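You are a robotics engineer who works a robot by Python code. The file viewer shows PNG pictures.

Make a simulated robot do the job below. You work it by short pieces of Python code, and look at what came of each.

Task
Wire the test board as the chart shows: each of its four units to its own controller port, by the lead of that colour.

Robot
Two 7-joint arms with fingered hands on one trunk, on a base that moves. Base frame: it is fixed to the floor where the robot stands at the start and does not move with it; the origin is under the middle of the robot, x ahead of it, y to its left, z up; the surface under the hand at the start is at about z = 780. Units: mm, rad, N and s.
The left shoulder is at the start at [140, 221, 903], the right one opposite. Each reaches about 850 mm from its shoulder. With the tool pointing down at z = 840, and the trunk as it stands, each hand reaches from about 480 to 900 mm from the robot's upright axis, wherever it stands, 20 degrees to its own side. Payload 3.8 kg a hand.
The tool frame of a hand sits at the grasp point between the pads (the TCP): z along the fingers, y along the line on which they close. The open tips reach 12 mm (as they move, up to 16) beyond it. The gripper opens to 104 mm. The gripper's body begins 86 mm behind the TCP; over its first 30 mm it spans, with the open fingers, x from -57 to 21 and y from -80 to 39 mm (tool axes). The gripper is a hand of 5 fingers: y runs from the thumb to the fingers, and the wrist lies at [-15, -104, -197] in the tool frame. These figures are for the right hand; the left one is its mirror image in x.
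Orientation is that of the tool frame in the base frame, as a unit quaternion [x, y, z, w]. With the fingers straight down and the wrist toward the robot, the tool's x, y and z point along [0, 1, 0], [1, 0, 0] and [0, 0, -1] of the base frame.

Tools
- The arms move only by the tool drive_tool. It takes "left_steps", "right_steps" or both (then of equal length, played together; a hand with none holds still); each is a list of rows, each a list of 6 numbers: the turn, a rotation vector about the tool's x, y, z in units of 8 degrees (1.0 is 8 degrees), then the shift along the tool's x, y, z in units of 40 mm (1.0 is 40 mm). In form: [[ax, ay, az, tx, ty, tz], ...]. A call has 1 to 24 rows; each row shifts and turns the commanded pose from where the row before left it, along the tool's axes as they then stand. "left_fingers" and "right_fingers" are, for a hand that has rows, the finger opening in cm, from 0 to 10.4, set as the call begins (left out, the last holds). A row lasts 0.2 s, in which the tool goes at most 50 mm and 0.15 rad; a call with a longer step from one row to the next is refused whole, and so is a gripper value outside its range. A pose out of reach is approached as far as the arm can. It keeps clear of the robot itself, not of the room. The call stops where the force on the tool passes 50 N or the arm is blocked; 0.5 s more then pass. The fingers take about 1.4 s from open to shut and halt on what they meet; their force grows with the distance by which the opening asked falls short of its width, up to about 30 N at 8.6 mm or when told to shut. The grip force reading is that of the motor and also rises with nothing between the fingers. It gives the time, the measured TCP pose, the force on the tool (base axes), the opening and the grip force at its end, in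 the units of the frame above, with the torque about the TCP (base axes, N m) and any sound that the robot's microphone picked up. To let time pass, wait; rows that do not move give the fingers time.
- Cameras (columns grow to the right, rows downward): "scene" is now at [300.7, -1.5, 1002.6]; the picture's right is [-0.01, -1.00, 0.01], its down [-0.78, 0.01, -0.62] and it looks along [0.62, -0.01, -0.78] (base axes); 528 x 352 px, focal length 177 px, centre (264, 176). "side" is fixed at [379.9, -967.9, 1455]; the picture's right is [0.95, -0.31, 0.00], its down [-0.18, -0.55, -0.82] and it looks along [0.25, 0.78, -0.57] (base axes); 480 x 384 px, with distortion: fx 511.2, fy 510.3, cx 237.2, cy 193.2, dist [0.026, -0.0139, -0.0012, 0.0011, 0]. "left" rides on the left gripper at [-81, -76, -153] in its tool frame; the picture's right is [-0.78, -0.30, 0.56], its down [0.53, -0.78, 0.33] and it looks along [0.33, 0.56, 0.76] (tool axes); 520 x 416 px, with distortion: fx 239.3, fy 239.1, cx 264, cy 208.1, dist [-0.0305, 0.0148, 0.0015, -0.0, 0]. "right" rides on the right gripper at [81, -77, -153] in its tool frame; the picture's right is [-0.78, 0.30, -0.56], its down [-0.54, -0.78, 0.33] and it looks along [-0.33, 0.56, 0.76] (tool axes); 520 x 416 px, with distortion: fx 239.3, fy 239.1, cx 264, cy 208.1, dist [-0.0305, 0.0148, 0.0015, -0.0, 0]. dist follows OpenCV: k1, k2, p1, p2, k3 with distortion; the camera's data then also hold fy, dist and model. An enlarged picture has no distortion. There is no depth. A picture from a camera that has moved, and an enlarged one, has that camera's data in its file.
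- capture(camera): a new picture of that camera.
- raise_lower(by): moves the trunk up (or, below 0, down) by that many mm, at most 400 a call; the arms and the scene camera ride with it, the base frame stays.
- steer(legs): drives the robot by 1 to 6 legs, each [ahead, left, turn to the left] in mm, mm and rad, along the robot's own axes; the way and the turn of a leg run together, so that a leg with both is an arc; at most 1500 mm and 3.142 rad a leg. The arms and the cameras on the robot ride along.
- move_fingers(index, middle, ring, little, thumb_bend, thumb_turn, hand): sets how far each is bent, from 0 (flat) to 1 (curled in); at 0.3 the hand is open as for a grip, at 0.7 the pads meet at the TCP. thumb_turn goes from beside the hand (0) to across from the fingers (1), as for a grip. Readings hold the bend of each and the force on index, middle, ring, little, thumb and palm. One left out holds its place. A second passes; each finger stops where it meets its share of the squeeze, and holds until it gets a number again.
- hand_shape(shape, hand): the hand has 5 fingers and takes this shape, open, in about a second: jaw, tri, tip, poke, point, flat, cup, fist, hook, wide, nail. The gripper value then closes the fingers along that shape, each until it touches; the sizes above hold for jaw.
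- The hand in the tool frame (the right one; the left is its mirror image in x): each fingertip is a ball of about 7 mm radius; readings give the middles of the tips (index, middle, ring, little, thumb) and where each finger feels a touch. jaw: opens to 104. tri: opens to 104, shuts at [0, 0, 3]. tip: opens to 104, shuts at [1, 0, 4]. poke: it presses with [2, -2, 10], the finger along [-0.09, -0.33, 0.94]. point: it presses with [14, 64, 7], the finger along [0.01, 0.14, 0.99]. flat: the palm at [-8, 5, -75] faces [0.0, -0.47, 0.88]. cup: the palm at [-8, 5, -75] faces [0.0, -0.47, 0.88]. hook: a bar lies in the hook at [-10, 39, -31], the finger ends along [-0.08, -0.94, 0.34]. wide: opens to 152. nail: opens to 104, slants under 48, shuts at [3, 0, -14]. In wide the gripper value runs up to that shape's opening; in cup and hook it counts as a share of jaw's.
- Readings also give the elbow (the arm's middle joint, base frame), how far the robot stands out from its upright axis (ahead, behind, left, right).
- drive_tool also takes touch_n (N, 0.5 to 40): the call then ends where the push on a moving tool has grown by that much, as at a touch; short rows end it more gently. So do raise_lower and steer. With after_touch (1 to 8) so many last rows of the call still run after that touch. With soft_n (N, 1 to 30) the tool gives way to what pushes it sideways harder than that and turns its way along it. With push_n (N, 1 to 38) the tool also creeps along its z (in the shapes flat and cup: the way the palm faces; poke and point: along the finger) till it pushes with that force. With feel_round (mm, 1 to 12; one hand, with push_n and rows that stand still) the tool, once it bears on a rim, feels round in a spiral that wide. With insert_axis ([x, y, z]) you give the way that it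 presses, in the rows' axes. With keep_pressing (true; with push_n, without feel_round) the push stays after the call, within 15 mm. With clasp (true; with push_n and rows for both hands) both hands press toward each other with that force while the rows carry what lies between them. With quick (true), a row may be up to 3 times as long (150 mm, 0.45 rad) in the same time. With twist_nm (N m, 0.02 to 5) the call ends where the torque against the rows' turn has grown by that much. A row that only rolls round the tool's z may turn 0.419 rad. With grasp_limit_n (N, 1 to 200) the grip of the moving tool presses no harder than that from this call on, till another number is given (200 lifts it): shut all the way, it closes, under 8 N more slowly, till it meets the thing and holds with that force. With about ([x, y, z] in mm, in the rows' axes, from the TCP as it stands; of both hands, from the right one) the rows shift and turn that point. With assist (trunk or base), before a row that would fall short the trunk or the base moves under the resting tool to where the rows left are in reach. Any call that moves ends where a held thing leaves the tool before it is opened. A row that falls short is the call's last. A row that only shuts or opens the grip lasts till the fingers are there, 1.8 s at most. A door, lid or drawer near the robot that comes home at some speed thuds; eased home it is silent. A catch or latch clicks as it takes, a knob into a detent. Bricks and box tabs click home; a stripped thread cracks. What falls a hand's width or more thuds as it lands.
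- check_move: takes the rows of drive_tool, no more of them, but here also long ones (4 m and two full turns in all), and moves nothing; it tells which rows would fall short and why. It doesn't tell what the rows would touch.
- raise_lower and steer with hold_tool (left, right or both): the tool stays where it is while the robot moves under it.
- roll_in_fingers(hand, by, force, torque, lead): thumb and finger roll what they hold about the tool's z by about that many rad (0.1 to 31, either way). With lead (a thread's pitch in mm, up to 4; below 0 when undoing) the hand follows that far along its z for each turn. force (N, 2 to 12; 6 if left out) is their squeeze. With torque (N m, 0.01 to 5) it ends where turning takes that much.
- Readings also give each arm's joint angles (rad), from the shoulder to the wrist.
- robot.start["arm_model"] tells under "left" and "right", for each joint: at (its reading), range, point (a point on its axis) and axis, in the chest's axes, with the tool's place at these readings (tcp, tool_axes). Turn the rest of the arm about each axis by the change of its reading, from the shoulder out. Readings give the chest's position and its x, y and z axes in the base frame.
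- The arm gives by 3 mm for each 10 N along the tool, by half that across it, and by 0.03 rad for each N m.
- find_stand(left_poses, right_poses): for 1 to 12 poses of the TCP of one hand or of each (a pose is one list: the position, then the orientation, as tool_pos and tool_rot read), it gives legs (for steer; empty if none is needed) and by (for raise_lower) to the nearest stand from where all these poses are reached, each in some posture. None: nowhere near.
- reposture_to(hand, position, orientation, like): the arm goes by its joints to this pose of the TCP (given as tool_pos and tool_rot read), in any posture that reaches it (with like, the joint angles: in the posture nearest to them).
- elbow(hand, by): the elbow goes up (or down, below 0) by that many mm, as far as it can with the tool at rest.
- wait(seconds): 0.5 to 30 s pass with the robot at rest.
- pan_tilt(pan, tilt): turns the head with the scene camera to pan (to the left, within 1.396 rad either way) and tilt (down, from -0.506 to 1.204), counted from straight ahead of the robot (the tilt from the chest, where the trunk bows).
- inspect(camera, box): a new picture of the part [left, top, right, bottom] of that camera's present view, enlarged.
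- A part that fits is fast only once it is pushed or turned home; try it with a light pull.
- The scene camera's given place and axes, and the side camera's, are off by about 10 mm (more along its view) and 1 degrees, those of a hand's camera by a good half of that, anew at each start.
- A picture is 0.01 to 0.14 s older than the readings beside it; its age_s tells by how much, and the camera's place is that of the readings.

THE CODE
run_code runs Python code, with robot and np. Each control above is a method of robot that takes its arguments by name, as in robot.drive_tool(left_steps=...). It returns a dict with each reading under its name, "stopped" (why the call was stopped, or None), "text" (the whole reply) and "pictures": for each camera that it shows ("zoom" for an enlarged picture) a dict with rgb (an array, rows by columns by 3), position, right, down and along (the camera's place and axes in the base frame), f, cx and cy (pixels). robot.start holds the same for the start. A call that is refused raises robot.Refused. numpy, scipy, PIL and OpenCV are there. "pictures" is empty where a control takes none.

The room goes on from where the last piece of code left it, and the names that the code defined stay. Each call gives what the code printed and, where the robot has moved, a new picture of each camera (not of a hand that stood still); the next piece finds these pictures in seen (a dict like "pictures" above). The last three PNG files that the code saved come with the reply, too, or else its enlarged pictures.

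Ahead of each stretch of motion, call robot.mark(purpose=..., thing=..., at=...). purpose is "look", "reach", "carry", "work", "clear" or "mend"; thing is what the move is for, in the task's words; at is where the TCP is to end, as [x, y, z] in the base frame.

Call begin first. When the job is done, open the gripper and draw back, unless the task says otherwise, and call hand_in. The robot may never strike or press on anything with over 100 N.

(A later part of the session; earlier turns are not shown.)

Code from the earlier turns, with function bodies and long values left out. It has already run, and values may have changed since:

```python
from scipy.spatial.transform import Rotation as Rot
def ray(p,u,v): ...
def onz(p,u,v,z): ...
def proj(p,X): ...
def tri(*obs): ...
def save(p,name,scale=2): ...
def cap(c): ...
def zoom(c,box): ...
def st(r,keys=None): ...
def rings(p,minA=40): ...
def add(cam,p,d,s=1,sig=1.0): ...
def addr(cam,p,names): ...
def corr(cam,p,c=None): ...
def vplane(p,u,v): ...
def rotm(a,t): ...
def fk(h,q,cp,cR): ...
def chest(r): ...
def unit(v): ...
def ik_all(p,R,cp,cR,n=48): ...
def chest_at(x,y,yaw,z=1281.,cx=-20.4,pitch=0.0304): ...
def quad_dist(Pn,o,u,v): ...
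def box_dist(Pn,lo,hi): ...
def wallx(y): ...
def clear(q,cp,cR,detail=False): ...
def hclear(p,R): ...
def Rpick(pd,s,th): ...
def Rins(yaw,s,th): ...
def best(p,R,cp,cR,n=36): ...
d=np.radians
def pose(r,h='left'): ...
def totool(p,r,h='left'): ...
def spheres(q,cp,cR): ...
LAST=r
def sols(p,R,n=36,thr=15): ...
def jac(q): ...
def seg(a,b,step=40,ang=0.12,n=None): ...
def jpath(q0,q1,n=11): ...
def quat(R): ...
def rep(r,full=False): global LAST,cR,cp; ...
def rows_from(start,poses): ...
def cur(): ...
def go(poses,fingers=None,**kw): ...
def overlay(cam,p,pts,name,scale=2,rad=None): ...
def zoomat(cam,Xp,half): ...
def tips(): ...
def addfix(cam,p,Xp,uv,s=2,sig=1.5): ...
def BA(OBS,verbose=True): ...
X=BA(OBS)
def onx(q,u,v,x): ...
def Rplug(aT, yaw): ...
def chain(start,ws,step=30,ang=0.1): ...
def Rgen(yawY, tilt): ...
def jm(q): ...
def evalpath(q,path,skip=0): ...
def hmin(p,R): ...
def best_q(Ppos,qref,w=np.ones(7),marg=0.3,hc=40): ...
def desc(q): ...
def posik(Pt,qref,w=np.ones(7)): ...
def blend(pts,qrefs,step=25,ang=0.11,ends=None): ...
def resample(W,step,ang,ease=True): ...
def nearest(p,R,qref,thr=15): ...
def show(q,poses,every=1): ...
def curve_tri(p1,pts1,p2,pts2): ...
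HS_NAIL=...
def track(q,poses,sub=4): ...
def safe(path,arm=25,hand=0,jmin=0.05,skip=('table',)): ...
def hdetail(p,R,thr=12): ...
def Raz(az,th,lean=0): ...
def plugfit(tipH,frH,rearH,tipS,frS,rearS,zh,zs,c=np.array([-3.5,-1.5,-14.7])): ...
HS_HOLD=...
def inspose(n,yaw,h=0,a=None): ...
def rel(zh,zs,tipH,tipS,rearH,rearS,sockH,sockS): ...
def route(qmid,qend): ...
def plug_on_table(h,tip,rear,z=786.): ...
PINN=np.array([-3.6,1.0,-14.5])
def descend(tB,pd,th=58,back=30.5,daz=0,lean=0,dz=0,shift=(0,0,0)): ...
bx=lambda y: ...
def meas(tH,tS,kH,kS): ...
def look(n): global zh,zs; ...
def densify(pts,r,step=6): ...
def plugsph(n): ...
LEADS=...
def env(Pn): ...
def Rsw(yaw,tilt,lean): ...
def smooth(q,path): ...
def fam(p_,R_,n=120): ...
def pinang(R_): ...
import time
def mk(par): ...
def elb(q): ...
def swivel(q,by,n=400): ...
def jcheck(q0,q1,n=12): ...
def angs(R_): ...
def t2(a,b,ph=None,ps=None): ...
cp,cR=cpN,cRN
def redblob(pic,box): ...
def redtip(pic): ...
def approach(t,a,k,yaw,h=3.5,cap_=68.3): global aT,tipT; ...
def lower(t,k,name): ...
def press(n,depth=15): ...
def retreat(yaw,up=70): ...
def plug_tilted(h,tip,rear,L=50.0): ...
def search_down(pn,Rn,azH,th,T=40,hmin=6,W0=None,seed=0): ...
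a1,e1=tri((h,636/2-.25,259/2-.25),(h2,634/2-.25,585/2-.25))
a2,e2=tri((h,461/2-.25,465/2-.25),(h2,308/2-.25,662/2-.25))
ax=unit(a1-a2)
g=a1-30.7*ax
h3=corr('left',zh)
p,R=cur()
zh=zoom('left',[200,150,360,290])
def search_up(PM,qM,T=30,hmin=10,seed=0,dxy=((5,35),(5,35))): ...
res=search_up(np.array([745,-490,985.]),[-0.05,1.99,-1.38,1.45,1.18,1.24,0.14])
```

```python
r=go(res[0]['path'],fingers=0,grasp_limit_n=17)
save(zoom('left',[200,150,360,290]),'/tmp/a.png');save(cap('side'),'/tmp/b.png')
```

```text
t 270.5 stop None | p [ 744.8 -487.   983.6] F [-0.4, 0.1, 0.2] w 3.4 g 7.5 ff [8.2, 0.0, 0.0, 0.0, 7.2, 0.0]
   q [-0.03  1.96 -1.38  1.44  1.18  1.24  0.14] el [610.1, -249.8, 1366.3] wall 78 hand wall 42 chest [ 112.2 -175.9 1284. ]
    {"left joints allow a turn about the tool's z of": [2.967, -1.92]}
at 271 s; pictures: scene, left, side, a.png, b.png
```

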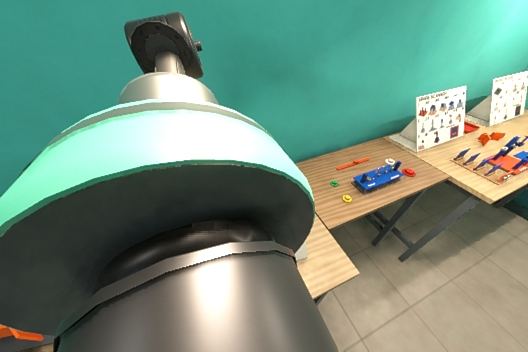

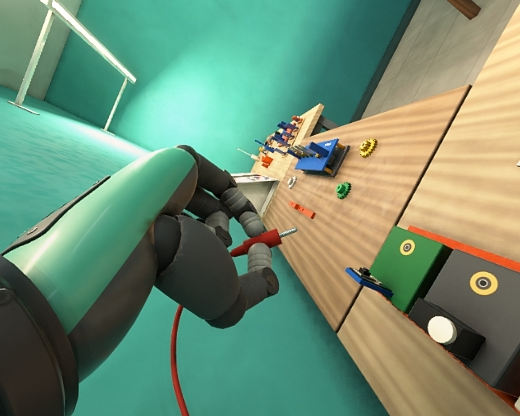

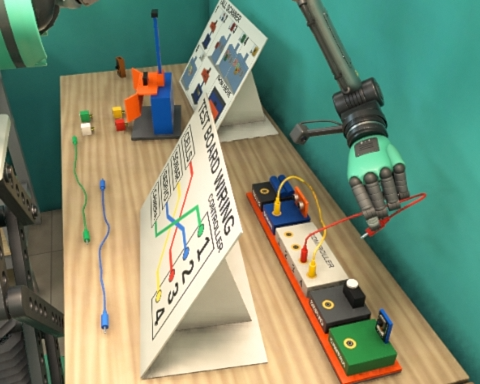

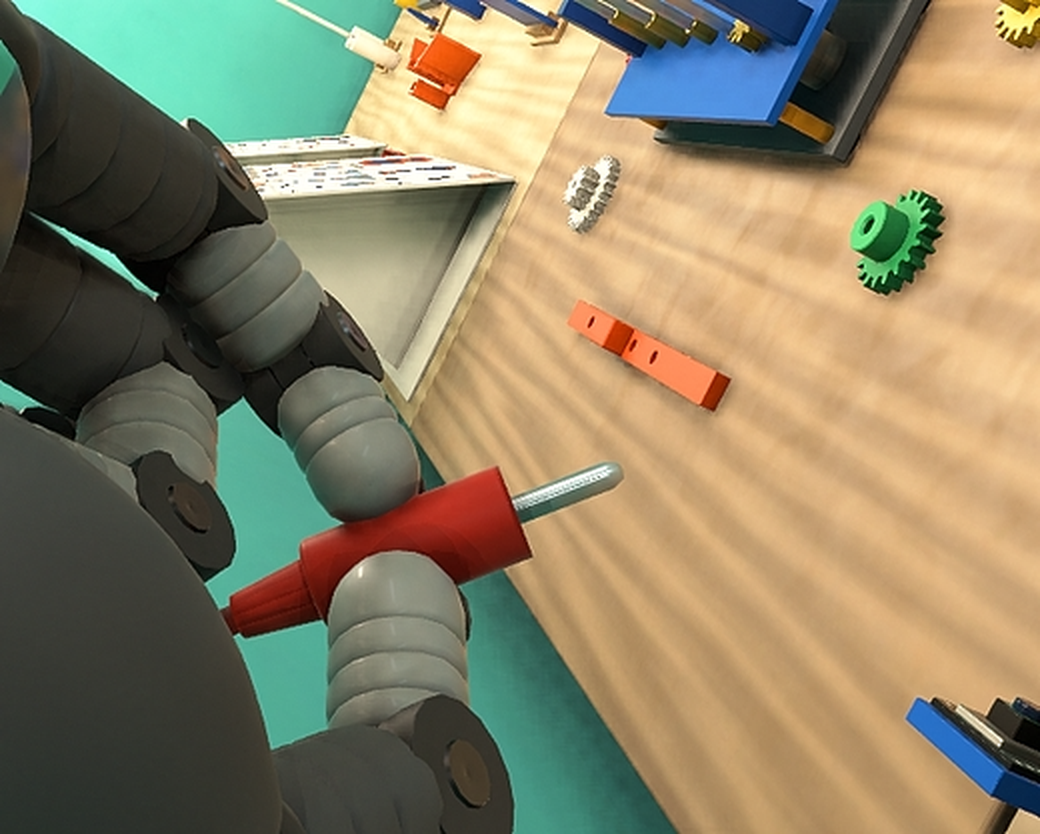

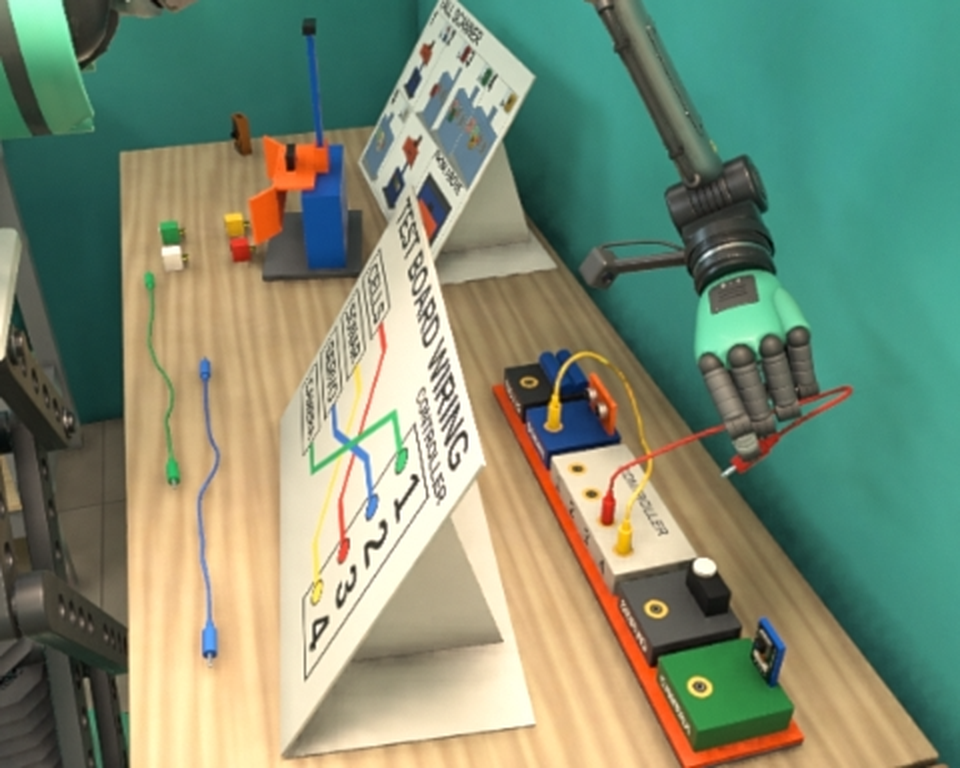

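```python
cpN,cRN=cp.copy(),cR.copy();tipT=np.array([-28,-3,4.]);aT=unit(np.array([-0.9,-0.03,0.43]))
for by in (30,60,90):
    cp,cR=chest_at(bx(by)-1.5,by,-1.614)
    HS=HS_HOLD
    for yaw in (-47,-55):
        pI,RI=inspose('CELLS',yaw,-15);qI=track(posik(pI,np.array([0.04,1.5,-1.82,1.46,1.66,1.52,-1.26])),[(pI,RI)],10)[-1];c=hclear(pI,RI)
        print(by,yaw,qI,{k:int(v) for k,v in clear(qI,cp,cR,True).items() if v<90},{k:v for k,v in c.items() if v<40})
    HS=HS_NAIL
    Rn=Raz(d(-92),d(59));pn=np.array([348.5,-342,790.])-Rn@PINN;print('  blue',{k:v for k,v in hclear(pn,Rn).items() if v<60})
    o=sorted(sols(pn,Rn,80),key=lambda x:(x[1][5]>0,x[1][0]+x[1][2]))
    for c,qq in o[::max(1,len(o)//8)]: print('     ',int(c),qq,elb(qq).round())
cp,cR=cpN,cRN;HS=HS_HOLD
```

```text
30 -47 [ 0.04  1.55 -1.82  1.5   1.66  1.47 -1.2 ] {} {'table': 16, 'board': 7, 'parts': 8}
30 -55 [ 0.04  1.53 -1.83  1.4   1.52  1.49 -1.15] {} {'table': 16, 'board': 7, 'parts': 3}
  blue {'chart': 9, 'gusset': 46, 'table': 2}
      95 [ 1.42  0.41 -2.56  1.84  0.68 -1.46 -2.54] [ 432. -269. 1207.]
      83 [ 1.23  0.61 -2.29  1.84  0.48 -1.59 -2.74] [ 481. -233. 1170.]
      37 [ 0.94  0.74 -1.94  1.84  0.26 -1.67 -2.96] [ 512. -184. 1128.]
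      43 [-0.03  0.56 -0.77  1.84 -0.44 -1.61  2.63] [ 479.  -11. 1021.]
      42 [-0.2   0.35 -0.52  1.84 -0.64 -1.48  2.43] [ 430.   37. 1002.]
      95 [ 1.42  0.41 -2.56  1.84 -2.47  1.46  0.6 ] [ 432. -269. 1207.]
      83 [ 1.23  0.61 -2.29  1.84 -2.67  1.59  0.4 ] [ 481. -233. 1170.]
      22 [ 0.09  0.65 -0.92  1.84  2.81  1.65 -0.4 ] [ 498.  -38. 1034.]
      57 [-0.13  0.46 -0.64  1.84  2.59  1.55 -0.62] [ 457.   15. 1010.]
      26 [-0.27  0.23 -0.42  1.84  2.4   1.41 -0.81] [400.  57. 998.]
60 -47 [ 0.09  1.57 -1.78  1.52  1.65  1.38 -1.21] {} {'table': 16, 'board': 7, 'parts': 8}
60 -55 [ 0.09  1.55 -1.79  1.42  1.51  1.41 -1.14] {} {'table': 16, 'board': 7, 'parts': 3}
  blue {'chart': 9, 'gusset': 46, 'table': 2}
      125 [ 1.44  0.4  -2.54  1.76  0.71 -1.41 -2.61] [ 430. -241. 1211.]
      79 [ 1.18  0.63 -2.19  1.76  0.46 -1.57 -2.85] [ 485. -197. 1163.]
      17 [ 0.38  0.71 -1.19  1.76 -0.12 -1.66  2.88] [ 508.  -68. 1058.]
      52 [ 0.05  0.53 -0.77  1.76 -0.41 -1.59  2.6 ] [ 472.   -2. 1018.]
      48 [-0.15  0.27 -0.46  1.76 -0.66 -1.44  2.35] [409.  52. 995.]
      125 [ 1.4   0.45 -2.48  1.76 -2.48  1.45  0.49] [ 443. -234. 1202.]
      67 [ 1.12  0.66 -2.1   1.76 -2.74  1.59  0.24] [ 493. -186. 1152.]
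      52 [ 0.05  0.53 -0.77  1.76  2.73  1.59 -0.54] [ 472.   -2. 1018.]
      48 [-0.15  0.27 -0.46  1.76  2.48  1.44 -0.79] [409.  52. 995.]
90 -47 [ 0.14  1.58 -1.74  1.54  1.64  1.3  -1.22] {} {'table': 16, 'board': 7, 'parts': 8}
90 -55 [ 0.14  1.56 -1.75  1.43  1.49  1.32 -1.14] {} {'table': 16, 'board': 7, 'parts': 3}
  blue {'chart': 9, 'gusset': 46, 'table': 2}
      145 [ 1.45  0.38 -2.53  1.68  0.74 -1.36 -2.68] [ 426. -213. 1213.]
      87 [ 1.2   0.6  -2.16  1.68  0.49 -1.52 -2.91] [ 479. -173. 1165.]
      31 [ 0.37  0.64 -1.1   1.68 -0.15 -1.62  2.79] [ 494.  -41. 1049.]
      73 [ 0.09  0.45 -0.71  1.68 -0.43 -1.54  2.52] [ 453.   18. 1011.]
      46 [-0.08  0.19 -0.41  1.68 -0.69 -1.4   2.29] [389.  64. 990.]
      126 [ 1.36  0.48 -2.39  1.68 -2.5   1.43  0.37] [ 450. -199. 1195.]
      65 [ 1.06  0.66 -1.98  1.68 -2.76  1.56  0.13] [ 493. -152. 1143.]
      84 [ 0.05  0.4  -0.64  1.68  2.66  1.52 -0.67] [ 442.   29. 1005.]
      37 [-0.1   0.13 -0.35  1.68  2.41  1.36 -0.9 ] [374.  71. 988.]
at 271 s; pictures: none, as the robot has not moved
```

```python
r=robot.steer(legs=[[-255,0,0]]);rep(r);print(LAST['robot x, y, heading'])
zh=zoom('left',[220,180,340,300]);save(zh,'/tmp/a.png')
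p,R=cur();zs=zoomat('side',p+R@[-10,0,-10],45);save(zs,'/tmp/b.png');save(cap('side'),'/tmp/c.png')
```

```text
t 273.0 stop None | p [ 757.4 -235.7  983.3] F [0.2, -0.3, 0.5] w 3.4 g 7.8 ff [8.2, 0.0, 0.1, 0.0, 7.1, 0.1]
   q [-0.03  1.96 -1.38  1.44  1.18  1.23  0.14] el [625.8, 4.1, 1367.6] wall 78 hand wall 41 chest [ 123.3   77.2 1283.4]
[126.8, 56.1, -1.62]
at 273 s; pictures: scene, right, left, side, a.png, b.png, c.png
```

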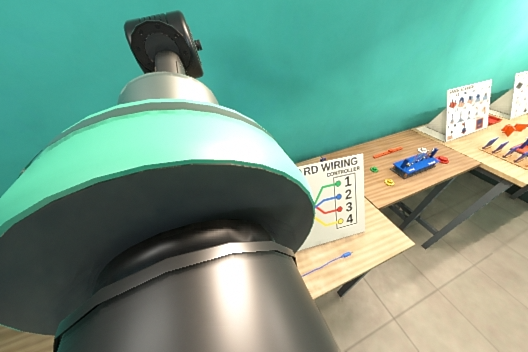

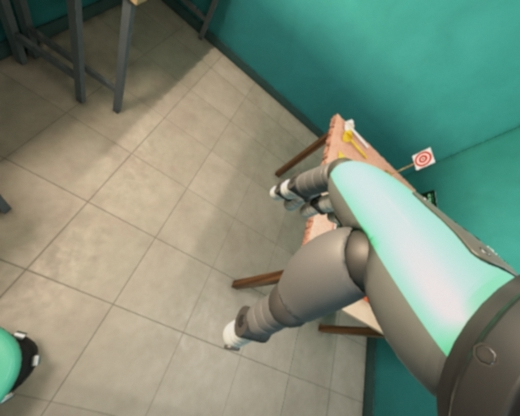

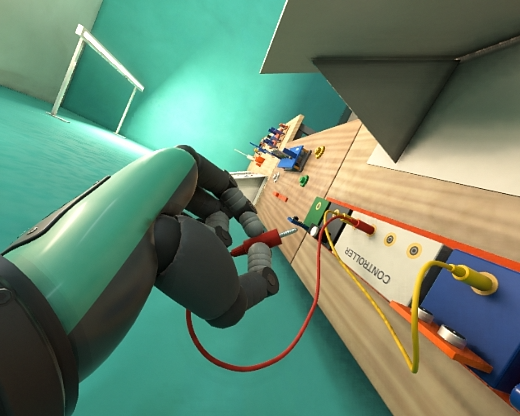

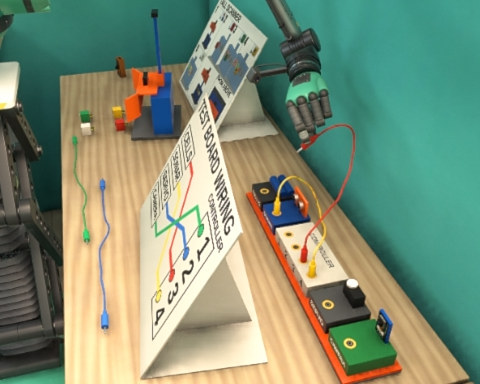

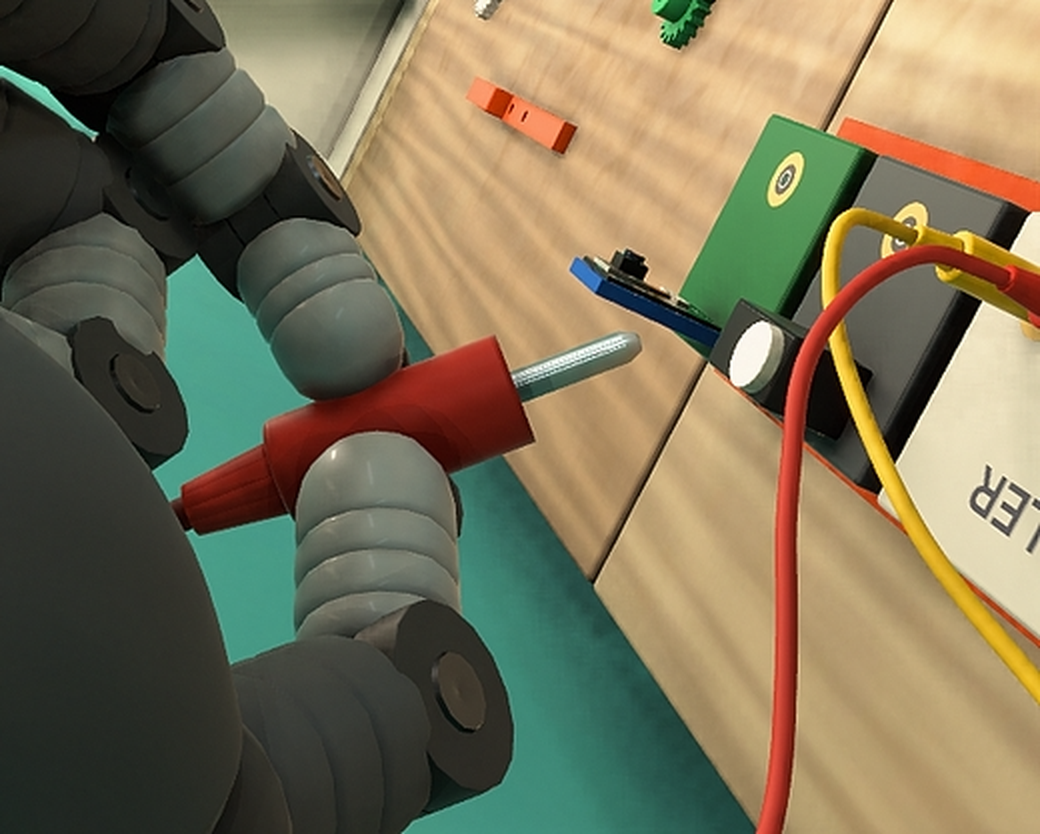

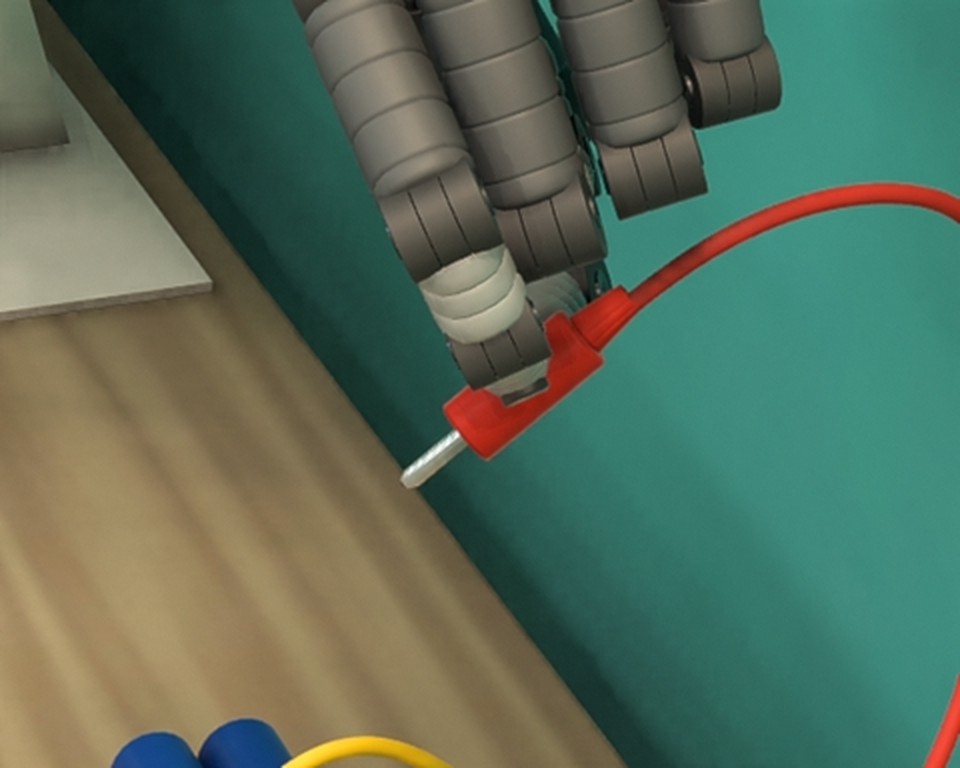

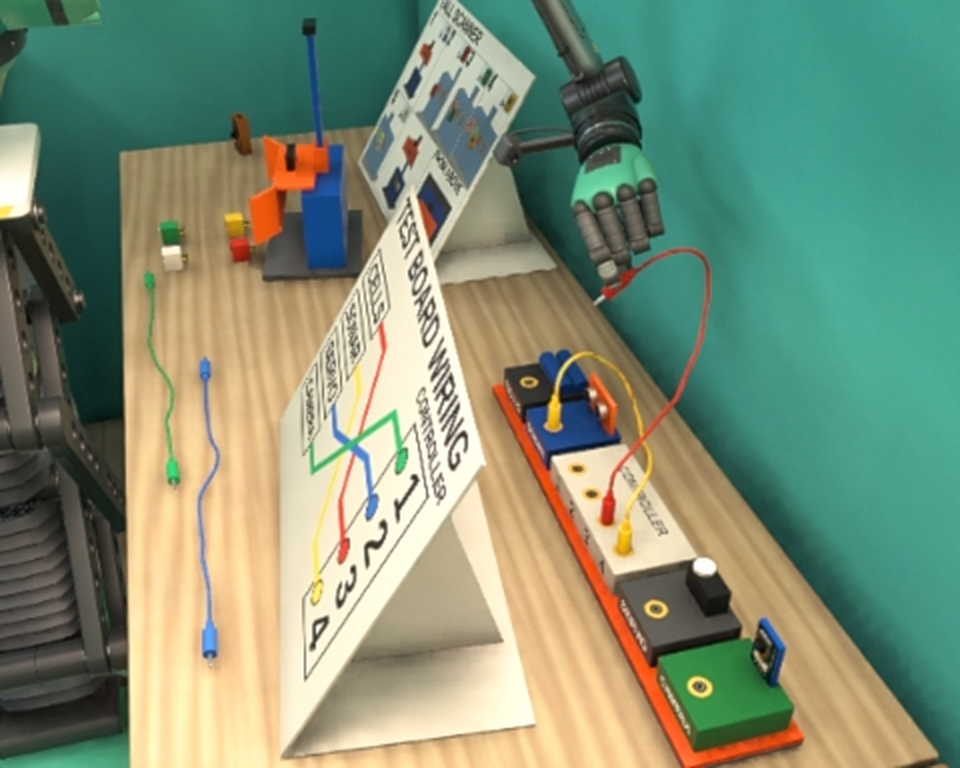

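```python
t_,a_=plugfit((641,341),(515,389),(188,510),(404,484),(467,432),(626,297),zh,zs)
tipT=t_.copy();aT=a_.copy()
if aT[2]<0.37: aT=np.r_[unit(aT[:2])*0.929,0.37]
yaw=-42
print(hclear(*inspose('CELLS',yaw,-15)))
pI,RI=inspose('CELLS',yaw,24)
p,R=cur();q=np.array(LAST['left_joint angles'])
qI=track(posik(pI,np.array([0.05,1.66,-1.79,1.62,1.65,1.4,-1.2])),[(pI,RI)],10)[-1]
path=blend([p,[750,-170,965],[729,-137,908],pI],[q,None,None,qI],step=26,ang=0.11,ends=(R,RI))
show(q,path,3);safe(path,arm=25,hand=15)
r=go(path)
zh=zoom('left',[220,180,340,300]);save(zh,'/tmp/a.png');zs=zoomat('side',X['CELLS']+[0,0,25],36);save(zs,'/tmp/b.png');save(cap('side'),'/tmp/c.png')
```

```text
[-29.11  -4.35   3.32] [1.0, 1.0]
[-16.31  -4.19  -2.05] [1.2, 1.2]
[ 16.31  -3.46 -16.15] [1.0, 1.0]
axis [-0.92 -0.02  0.39] theta 66.8 off pinch [ 2.59 -2.3   5.93] tip dist 30.690557195604445
{'chart': 100, 'gusset': 161, 'wall': 159, 'table': 10, 'board': 8, 'parts': 12, 'chart2': 89, 'scanner': 118, 'yellow': 51, 'red': 193}
0 [ 757. -225.  983.] [-0.02  1.97 -1.42  1.45  1.19  1.26  0.08] el [ 622.    4. 1368.] wall 80 hand wall 44 pin 168 -45 err 0.0
3 [ 750. -170.  965.] [ 0.02  1.96 -1.62  1.59  1.34  1.37 -0.41] el [ 624.   14. 1365.] wall 114 hand wall 84 pin 172 -61 err 0.0
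6 [ 731. -138.  913.] [ 0.06  1.82 -1.74  1.69  1.56  1.41 -0.94] el [ 633.   19. 1325.] chart2 125 hand yellow 56 pin -175 -77 err 0.0
9 [ 719. -131.  872.] [ 0.07  1.69 -1.76  1.71  1.74  1.41 -1.3 ] el [ 636.   19. 1287.] chart 109 hand parts 35 pin -86 -90 err 0.0
check: rows 10 arm 81 hand 35 jm 0.59 err 0.0 q_end [ 0.07  1.69 -1.76  1.71  1.74  1.41 -1.3 ]
t 275.6 stop None | p [ 720.7 -131.7  872.3] F [0.1, -0.2, -0.8] w 3.5 g 7.7 ff [8.7, 0.0, 0.0, 0.2, 7.6, 0.0]
   q [ 0.08  1.69 -1.77  1.7   1.74  1.41 -1.29] el [636.0, 16.9, 1286.7] chart 109 hand parts 35 chest [ 123.3   77.5 1283.4]
    {"left joints allow a turn about the tool's z of": [1.396, -3.84]}
at 276 s; pictures: scene, left, side, a.png, b.png, c.png
```

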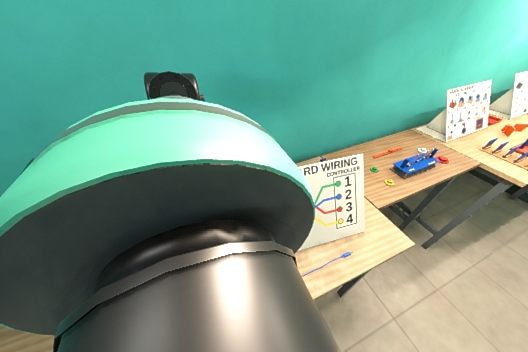

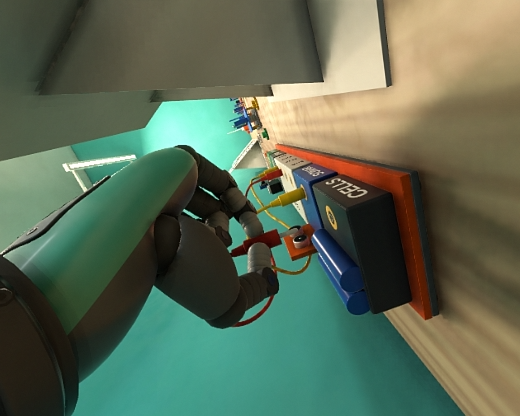

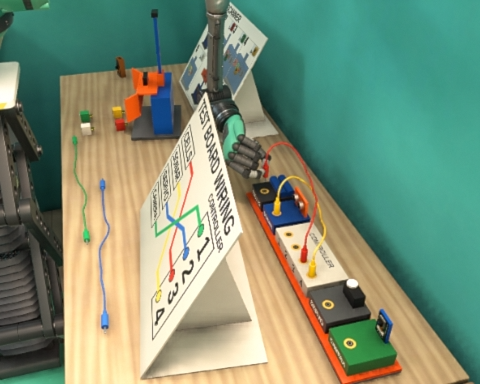

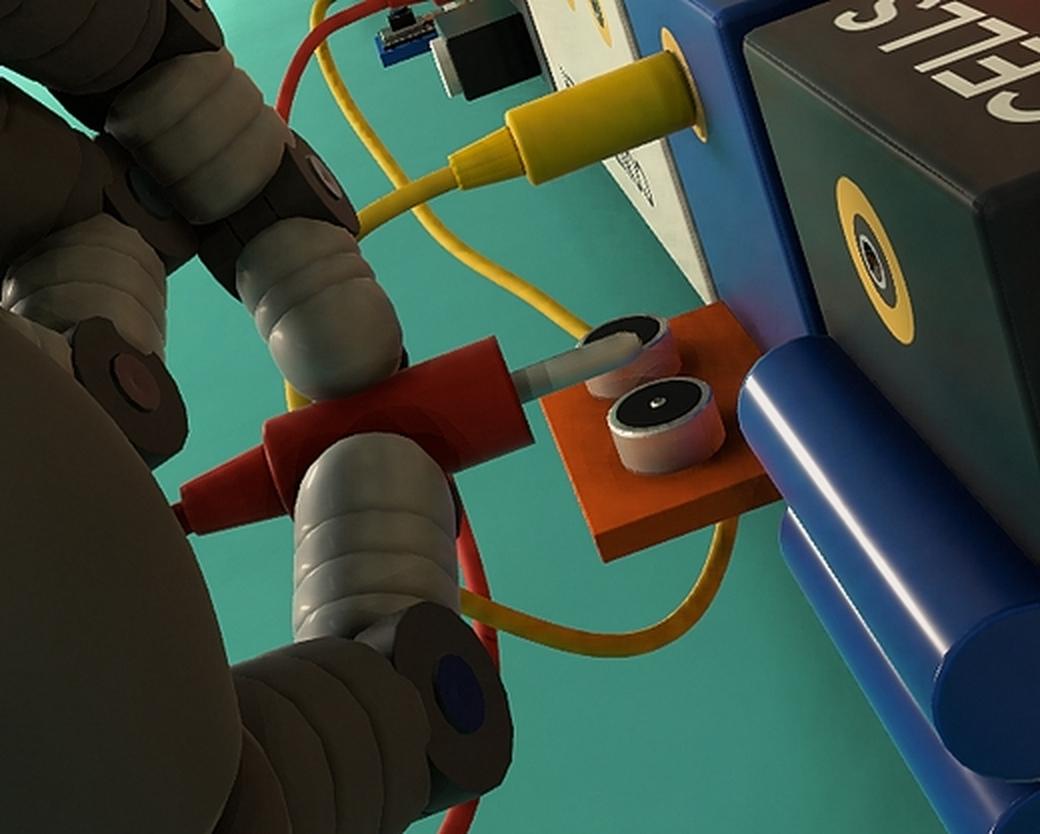

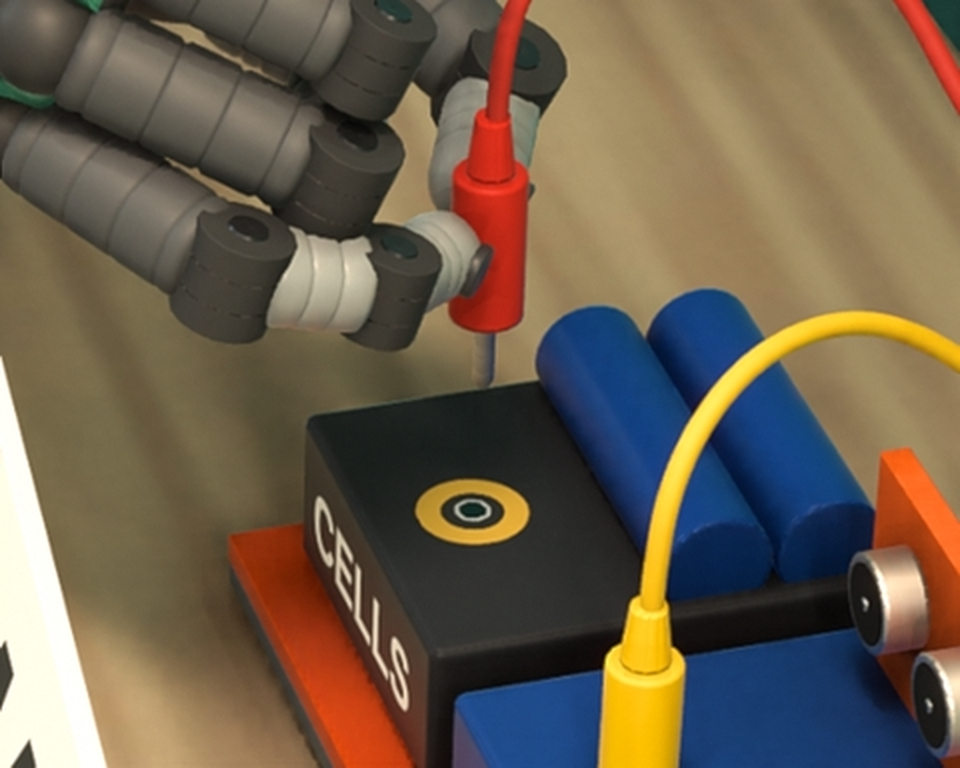

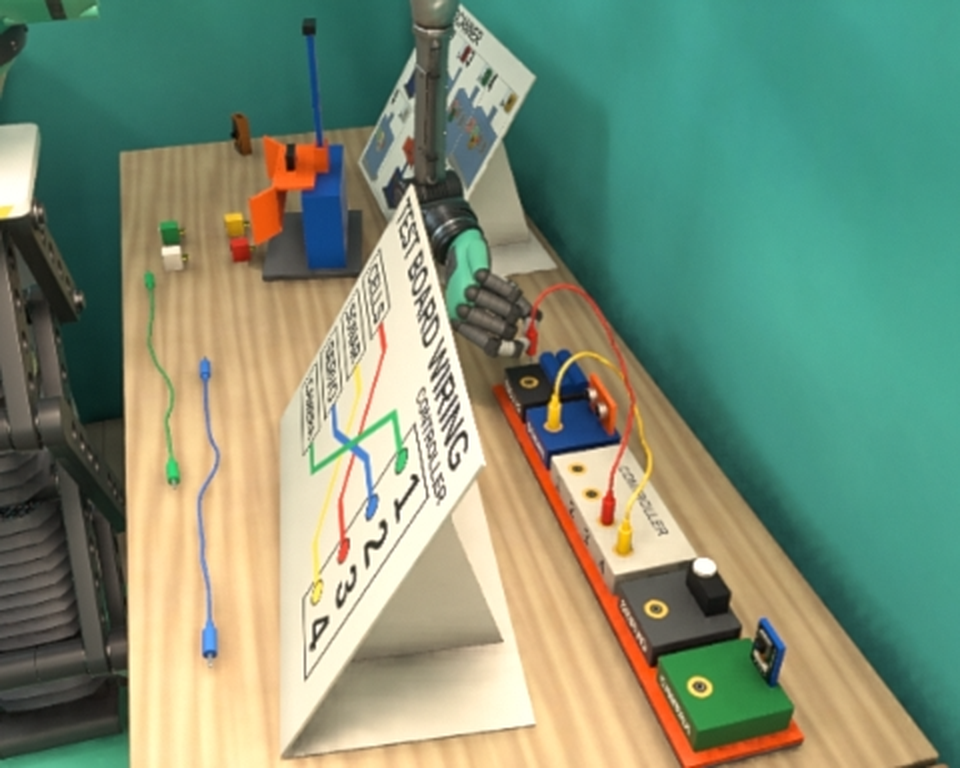

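```python
t,a,k=rel(zh,zs,(641,342),(483,388),(188,511),(492,115),(874,260),(472,511))
s=corr('side',zs);h=corr('left',zh)
print('bat near end',onz(s,722/2,562/2,829),onz(s,826/2,545/2,829),'far',onz(s,585/2,350/2,829))
print(tri((h,1000/2,692/2),(s,585/2,352/2)))
print(tips())
```

```text
tip [ 715.96 -124.87  844.84] [0.2, 0.2] sock [ 715.55 -122.9   819.91] [0.3, 0.3] rear [0.3, 0.3] len 50.2
tip-sock [ 0.42 -1.98 24.92] axis [-0.   -0.01 -1.  ] tilt 0.5 aT [-0.92 -0.01  0.4 ] theta 66.6 tipT [-28.39  -2.45   3.36]
bat near end [ 743.12 -160.36  829.  ] [ 760.35 -161.25  829.  ] far [744.85 -97.68 829.  ]
(array([746.55, -94.32, 826.7 ]), [0.5, 0.5])
{'idx': array([ 705.06, -128.73,  874.48]), 'mid': array([683.9 , -95.7 , 904.07]), 'ring': array([685.48, -93.7 , 921.17]), 'lit': array([687.71, -92.27, 934.2 ]), 'thumb': array([ 718.16, -111.84,  874.95])}
at 276 s; pictures: none, as the robot has not moved
```

```python
LEADS['bat']=densify([(743.5,-152,829),(745,-128,829),(746.3,-103,829)],9.5,4)
for yw in (-42,-35,-30,-25):
    pI,RI=inspose('CELLS',yw,-15);HS=HS_HOLD;c1=hclear(pI,RI);HS=HS_NAIL;c2=hclear(pI,RI);print(yw,c1['bat'],c2['bat'],{k_:v for k_,v in c2.items() if v<80})
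HS=HS_HOLD
path=approach(t,a,k,-30)
r=go(path);look('CELLS')
```

```text
-42 6 6 {'table': 10, 'board': 8, 'parts': 11, 'yellow': 48, 'bat': 6}
-35 10 10 {'table': 10, 'board': 8, 'parts': 15, 'yellow': 44, 'bat': 10}
-30 12 12 {'chart': 75, 'table': 10, 'board': 8, 'parts': 19, 'yellow': 40, 'bat': 12}
-25 15 15 {'chart': 63, 'table': 10, 'board': 8, 'parts': 22, 'yellow': 37, 'bat': 15}
deep {'table': 9, 'board': 6, 'parts': 19, 'bat': 12}
arm 87 [ 0.11  1.56 -1.76  1.69  1.99  1.4  -1.39]
t 277.3 stop None | p [ 720.  -128.5  851.6] F [0.0, -0.3, -0.2] w 3.5 g 7.7 ff [8.7, 0.0, 0.1, 0.0, 7.6, 0.1]
   q [ 0.11  1.63 -1.75  1.77  1.98  1.4  -1.4 ] el [639.5, 13.7, 1271.3] chart 90 hand bat 24 chest [ 123.2   77.5 1283.4]
    {"left joints allow a turn about the tool's z of": [1.222, -4.014]}
at 277 s; pictures: scene, left, side, a.png, b.png
```

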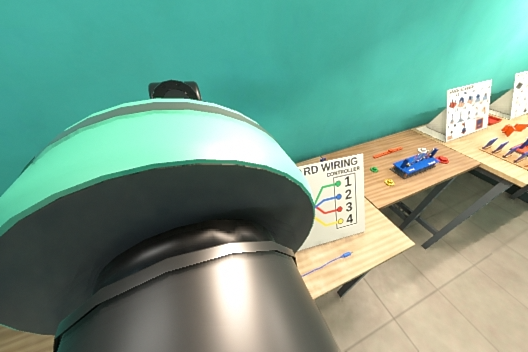

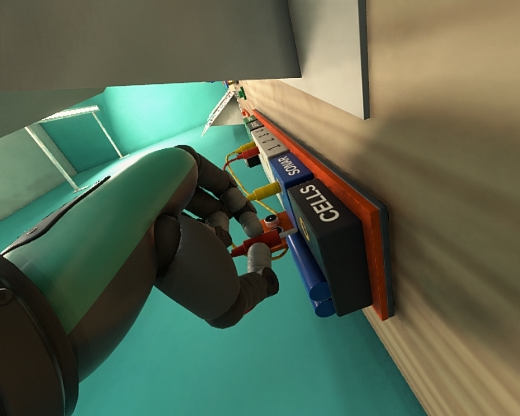

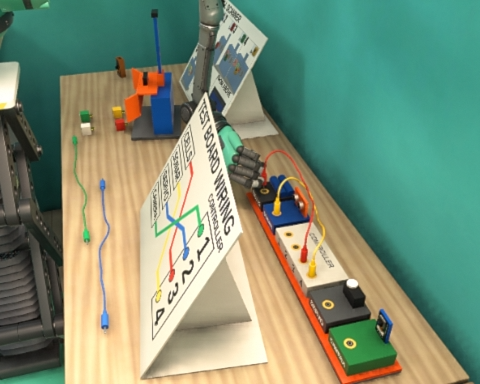

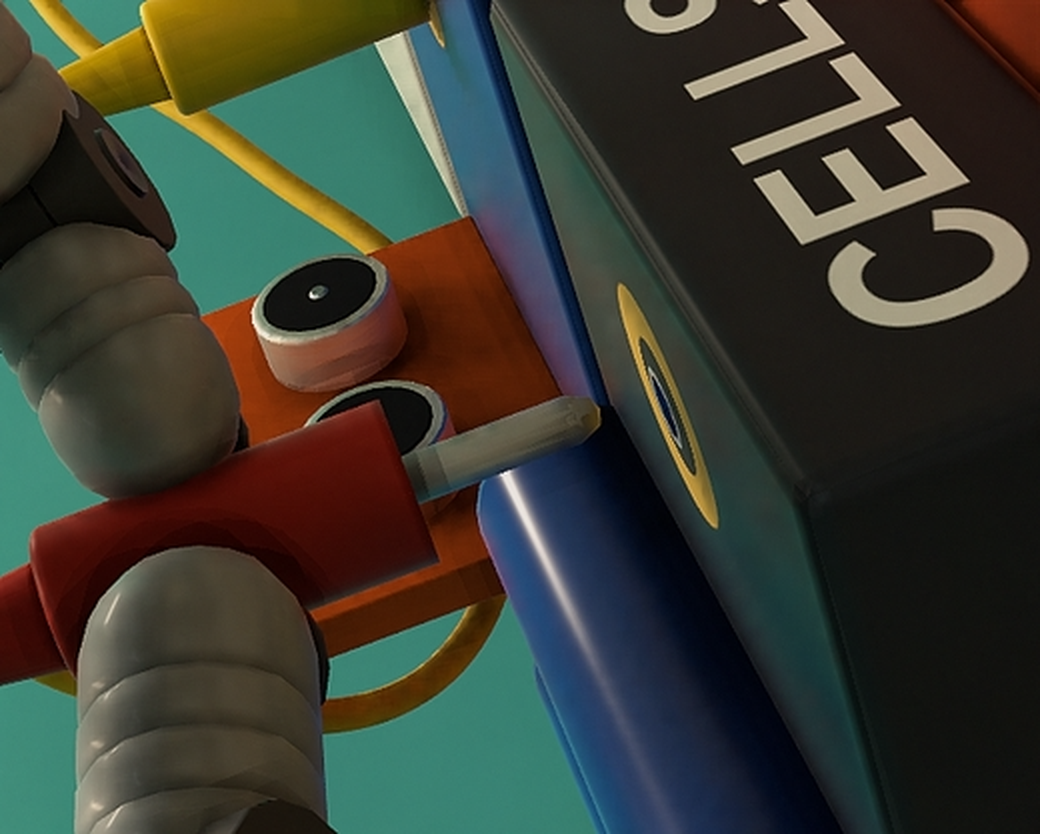

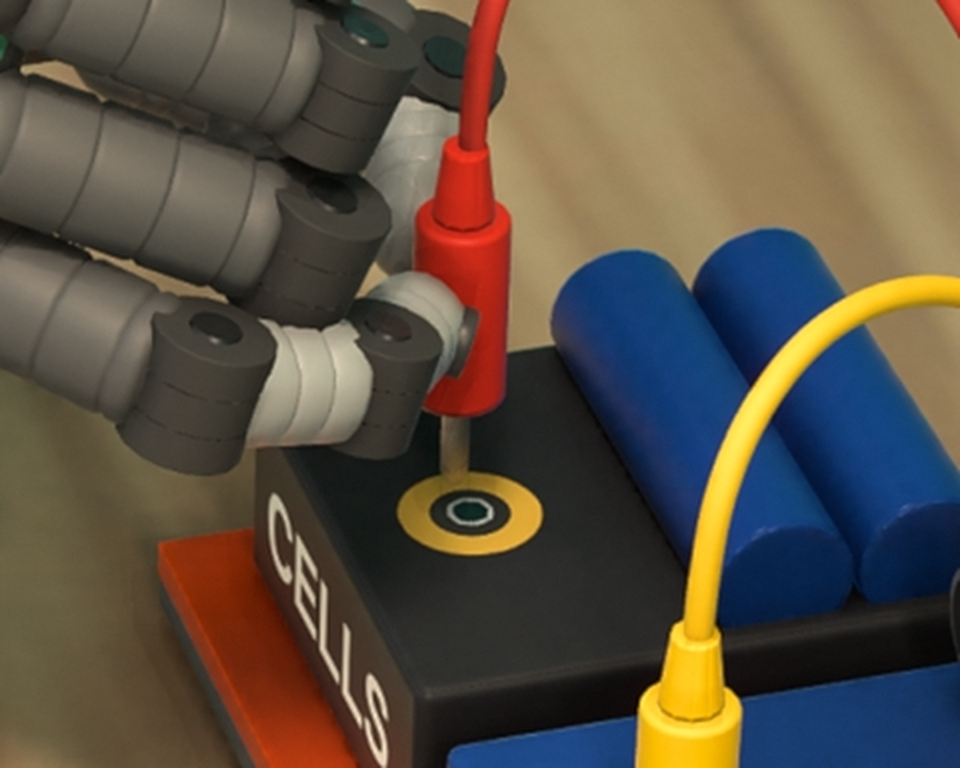

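```python
t,k=meas((600,414),(454,487),(668,406),(470,511))
t=k+(t-k)*[0.85,0.85,1]
r=lower(t,k,'press the red plug into the CELLS socket');look('CELLS')
```

```text
[ 714.45 -121.5   824.27] [ 716.39 -121.83  819.93] tip-sock [-1.94  0.33  4.34] [0.8, 0.8] [0.4, 0.4]
t 279.1 stop stopped in row 7 (left hand): the force on the tool changed by as much as was asked; the commanded pose now lies on the row's line, as far along as the tool got | p [ 720.8 -128.4  842.5] F [-0.3, 0.4, -0.3] w 3.5 g 11.6 ff [10.9, 0.0, 0.1, 0.0, 10.0, 0.0]
   q [ 0.11  1.6  -1.75  1.74  1.99  1.4  -1.4 ] el [633.9, 19.3, 1262.5] chart 88 hand board 16 chest [ 123.2   77.6 1283.3]
    {"left joints allow a turn about the tool's z of": [1.222, -4.014], 'stopped in row 7 (left hand)': "the force on the tool changed by as much as was asked; the commanded pose now lies on the row's line, as far along as the tool got"}
at 279 s; pictures: scene, left, side, a.png, b.png
```

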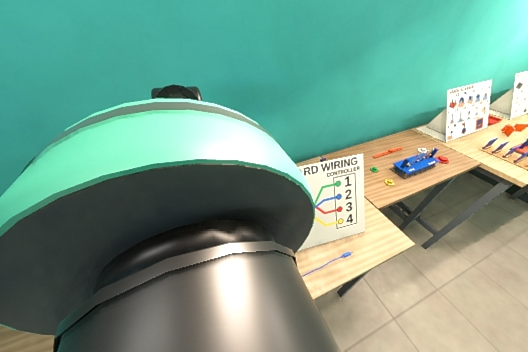

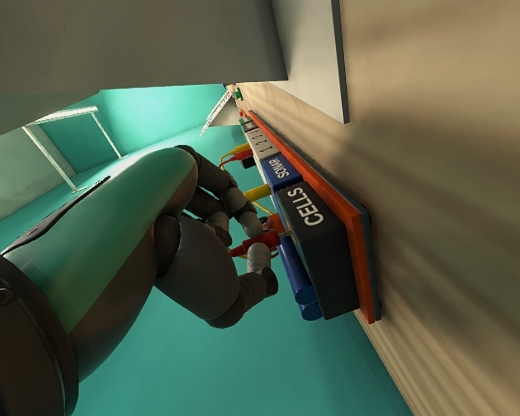

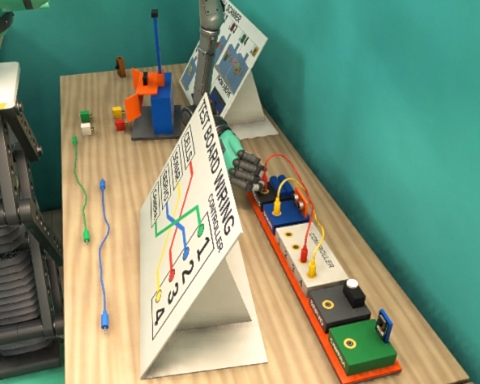

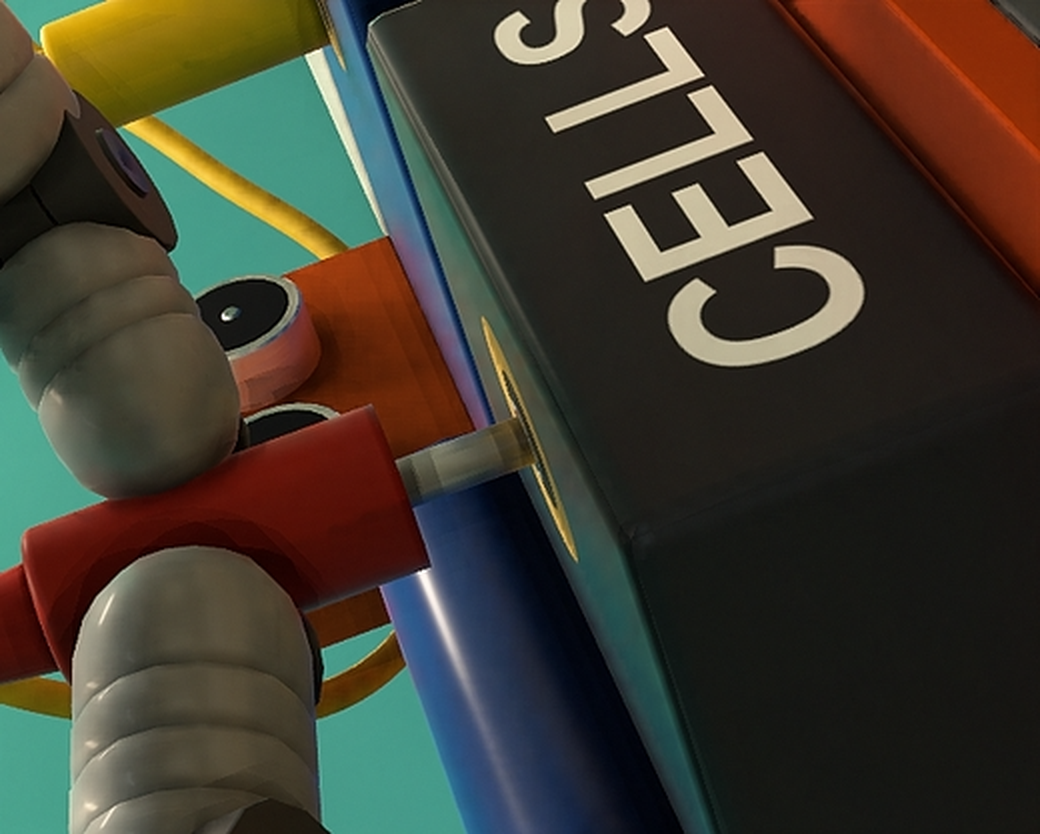

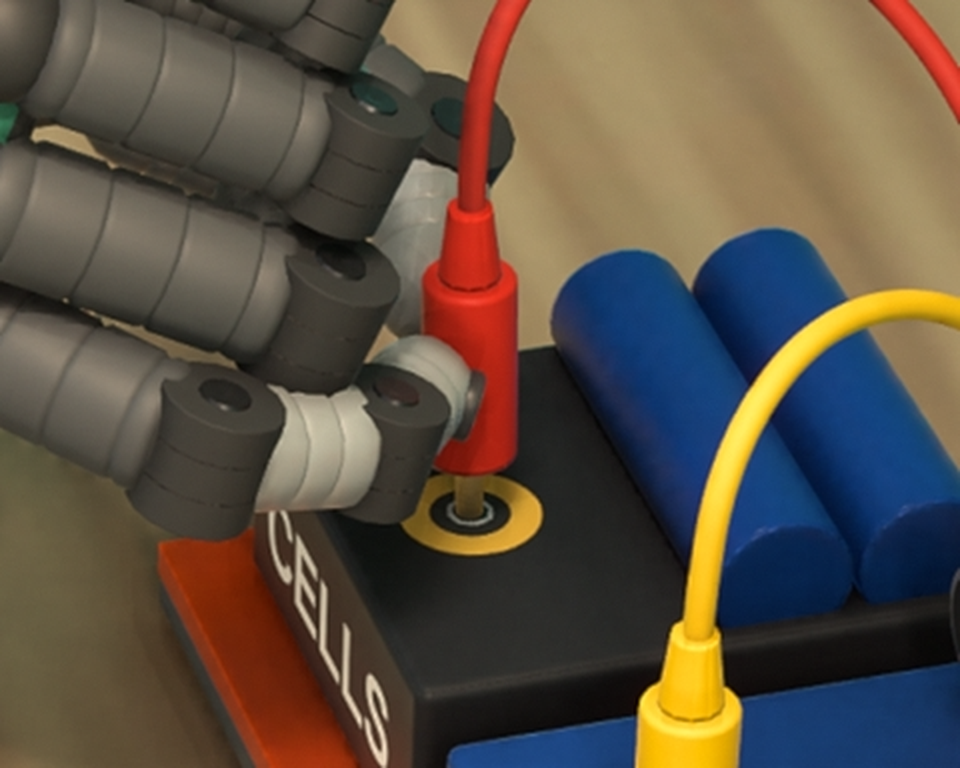

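```python
r=press('CELLS')
```

```text
t 280.6 stop None | p [ 721.2 -130.   830.3] F [-1.4, 0.3, 6.8] w 3.6 g 16.8 ff [16.0, 0.0, 0.2, 0.0, 16.5, 0.0]
   q [ 0.1   1.55 -1.75  1.68  2.    1.4  -1.39] el [632.5, 13.8, 1246.2] chart 86 hand board 5 chest [ 121.8   77.2 1282.9]
    {"left joints allow a turn about the tool's z of": [1.222, -4.189], 'heard': 'snap'}
t 282.2 stop None | p [ 721.  -128.7  831.3] F [0.6, 0.5, 1.4] w 3.1 g 8.7 ff [7.0, 0.0, 0.1, 0.0, 8.5, 0.0]
   q [ 0.1   1.56 -1.75  1.69  1.99  1.4  -1.39] el [633.9, 17.2, 1250.1] chart 87 hand board 6 chest [ 122.8   78.1 1283.8]
    {"left joints allow a turn about the tool's z of": [1.222, -4.189]}
at 282 s; pictures: scene, left, side, a.png, b.png
```

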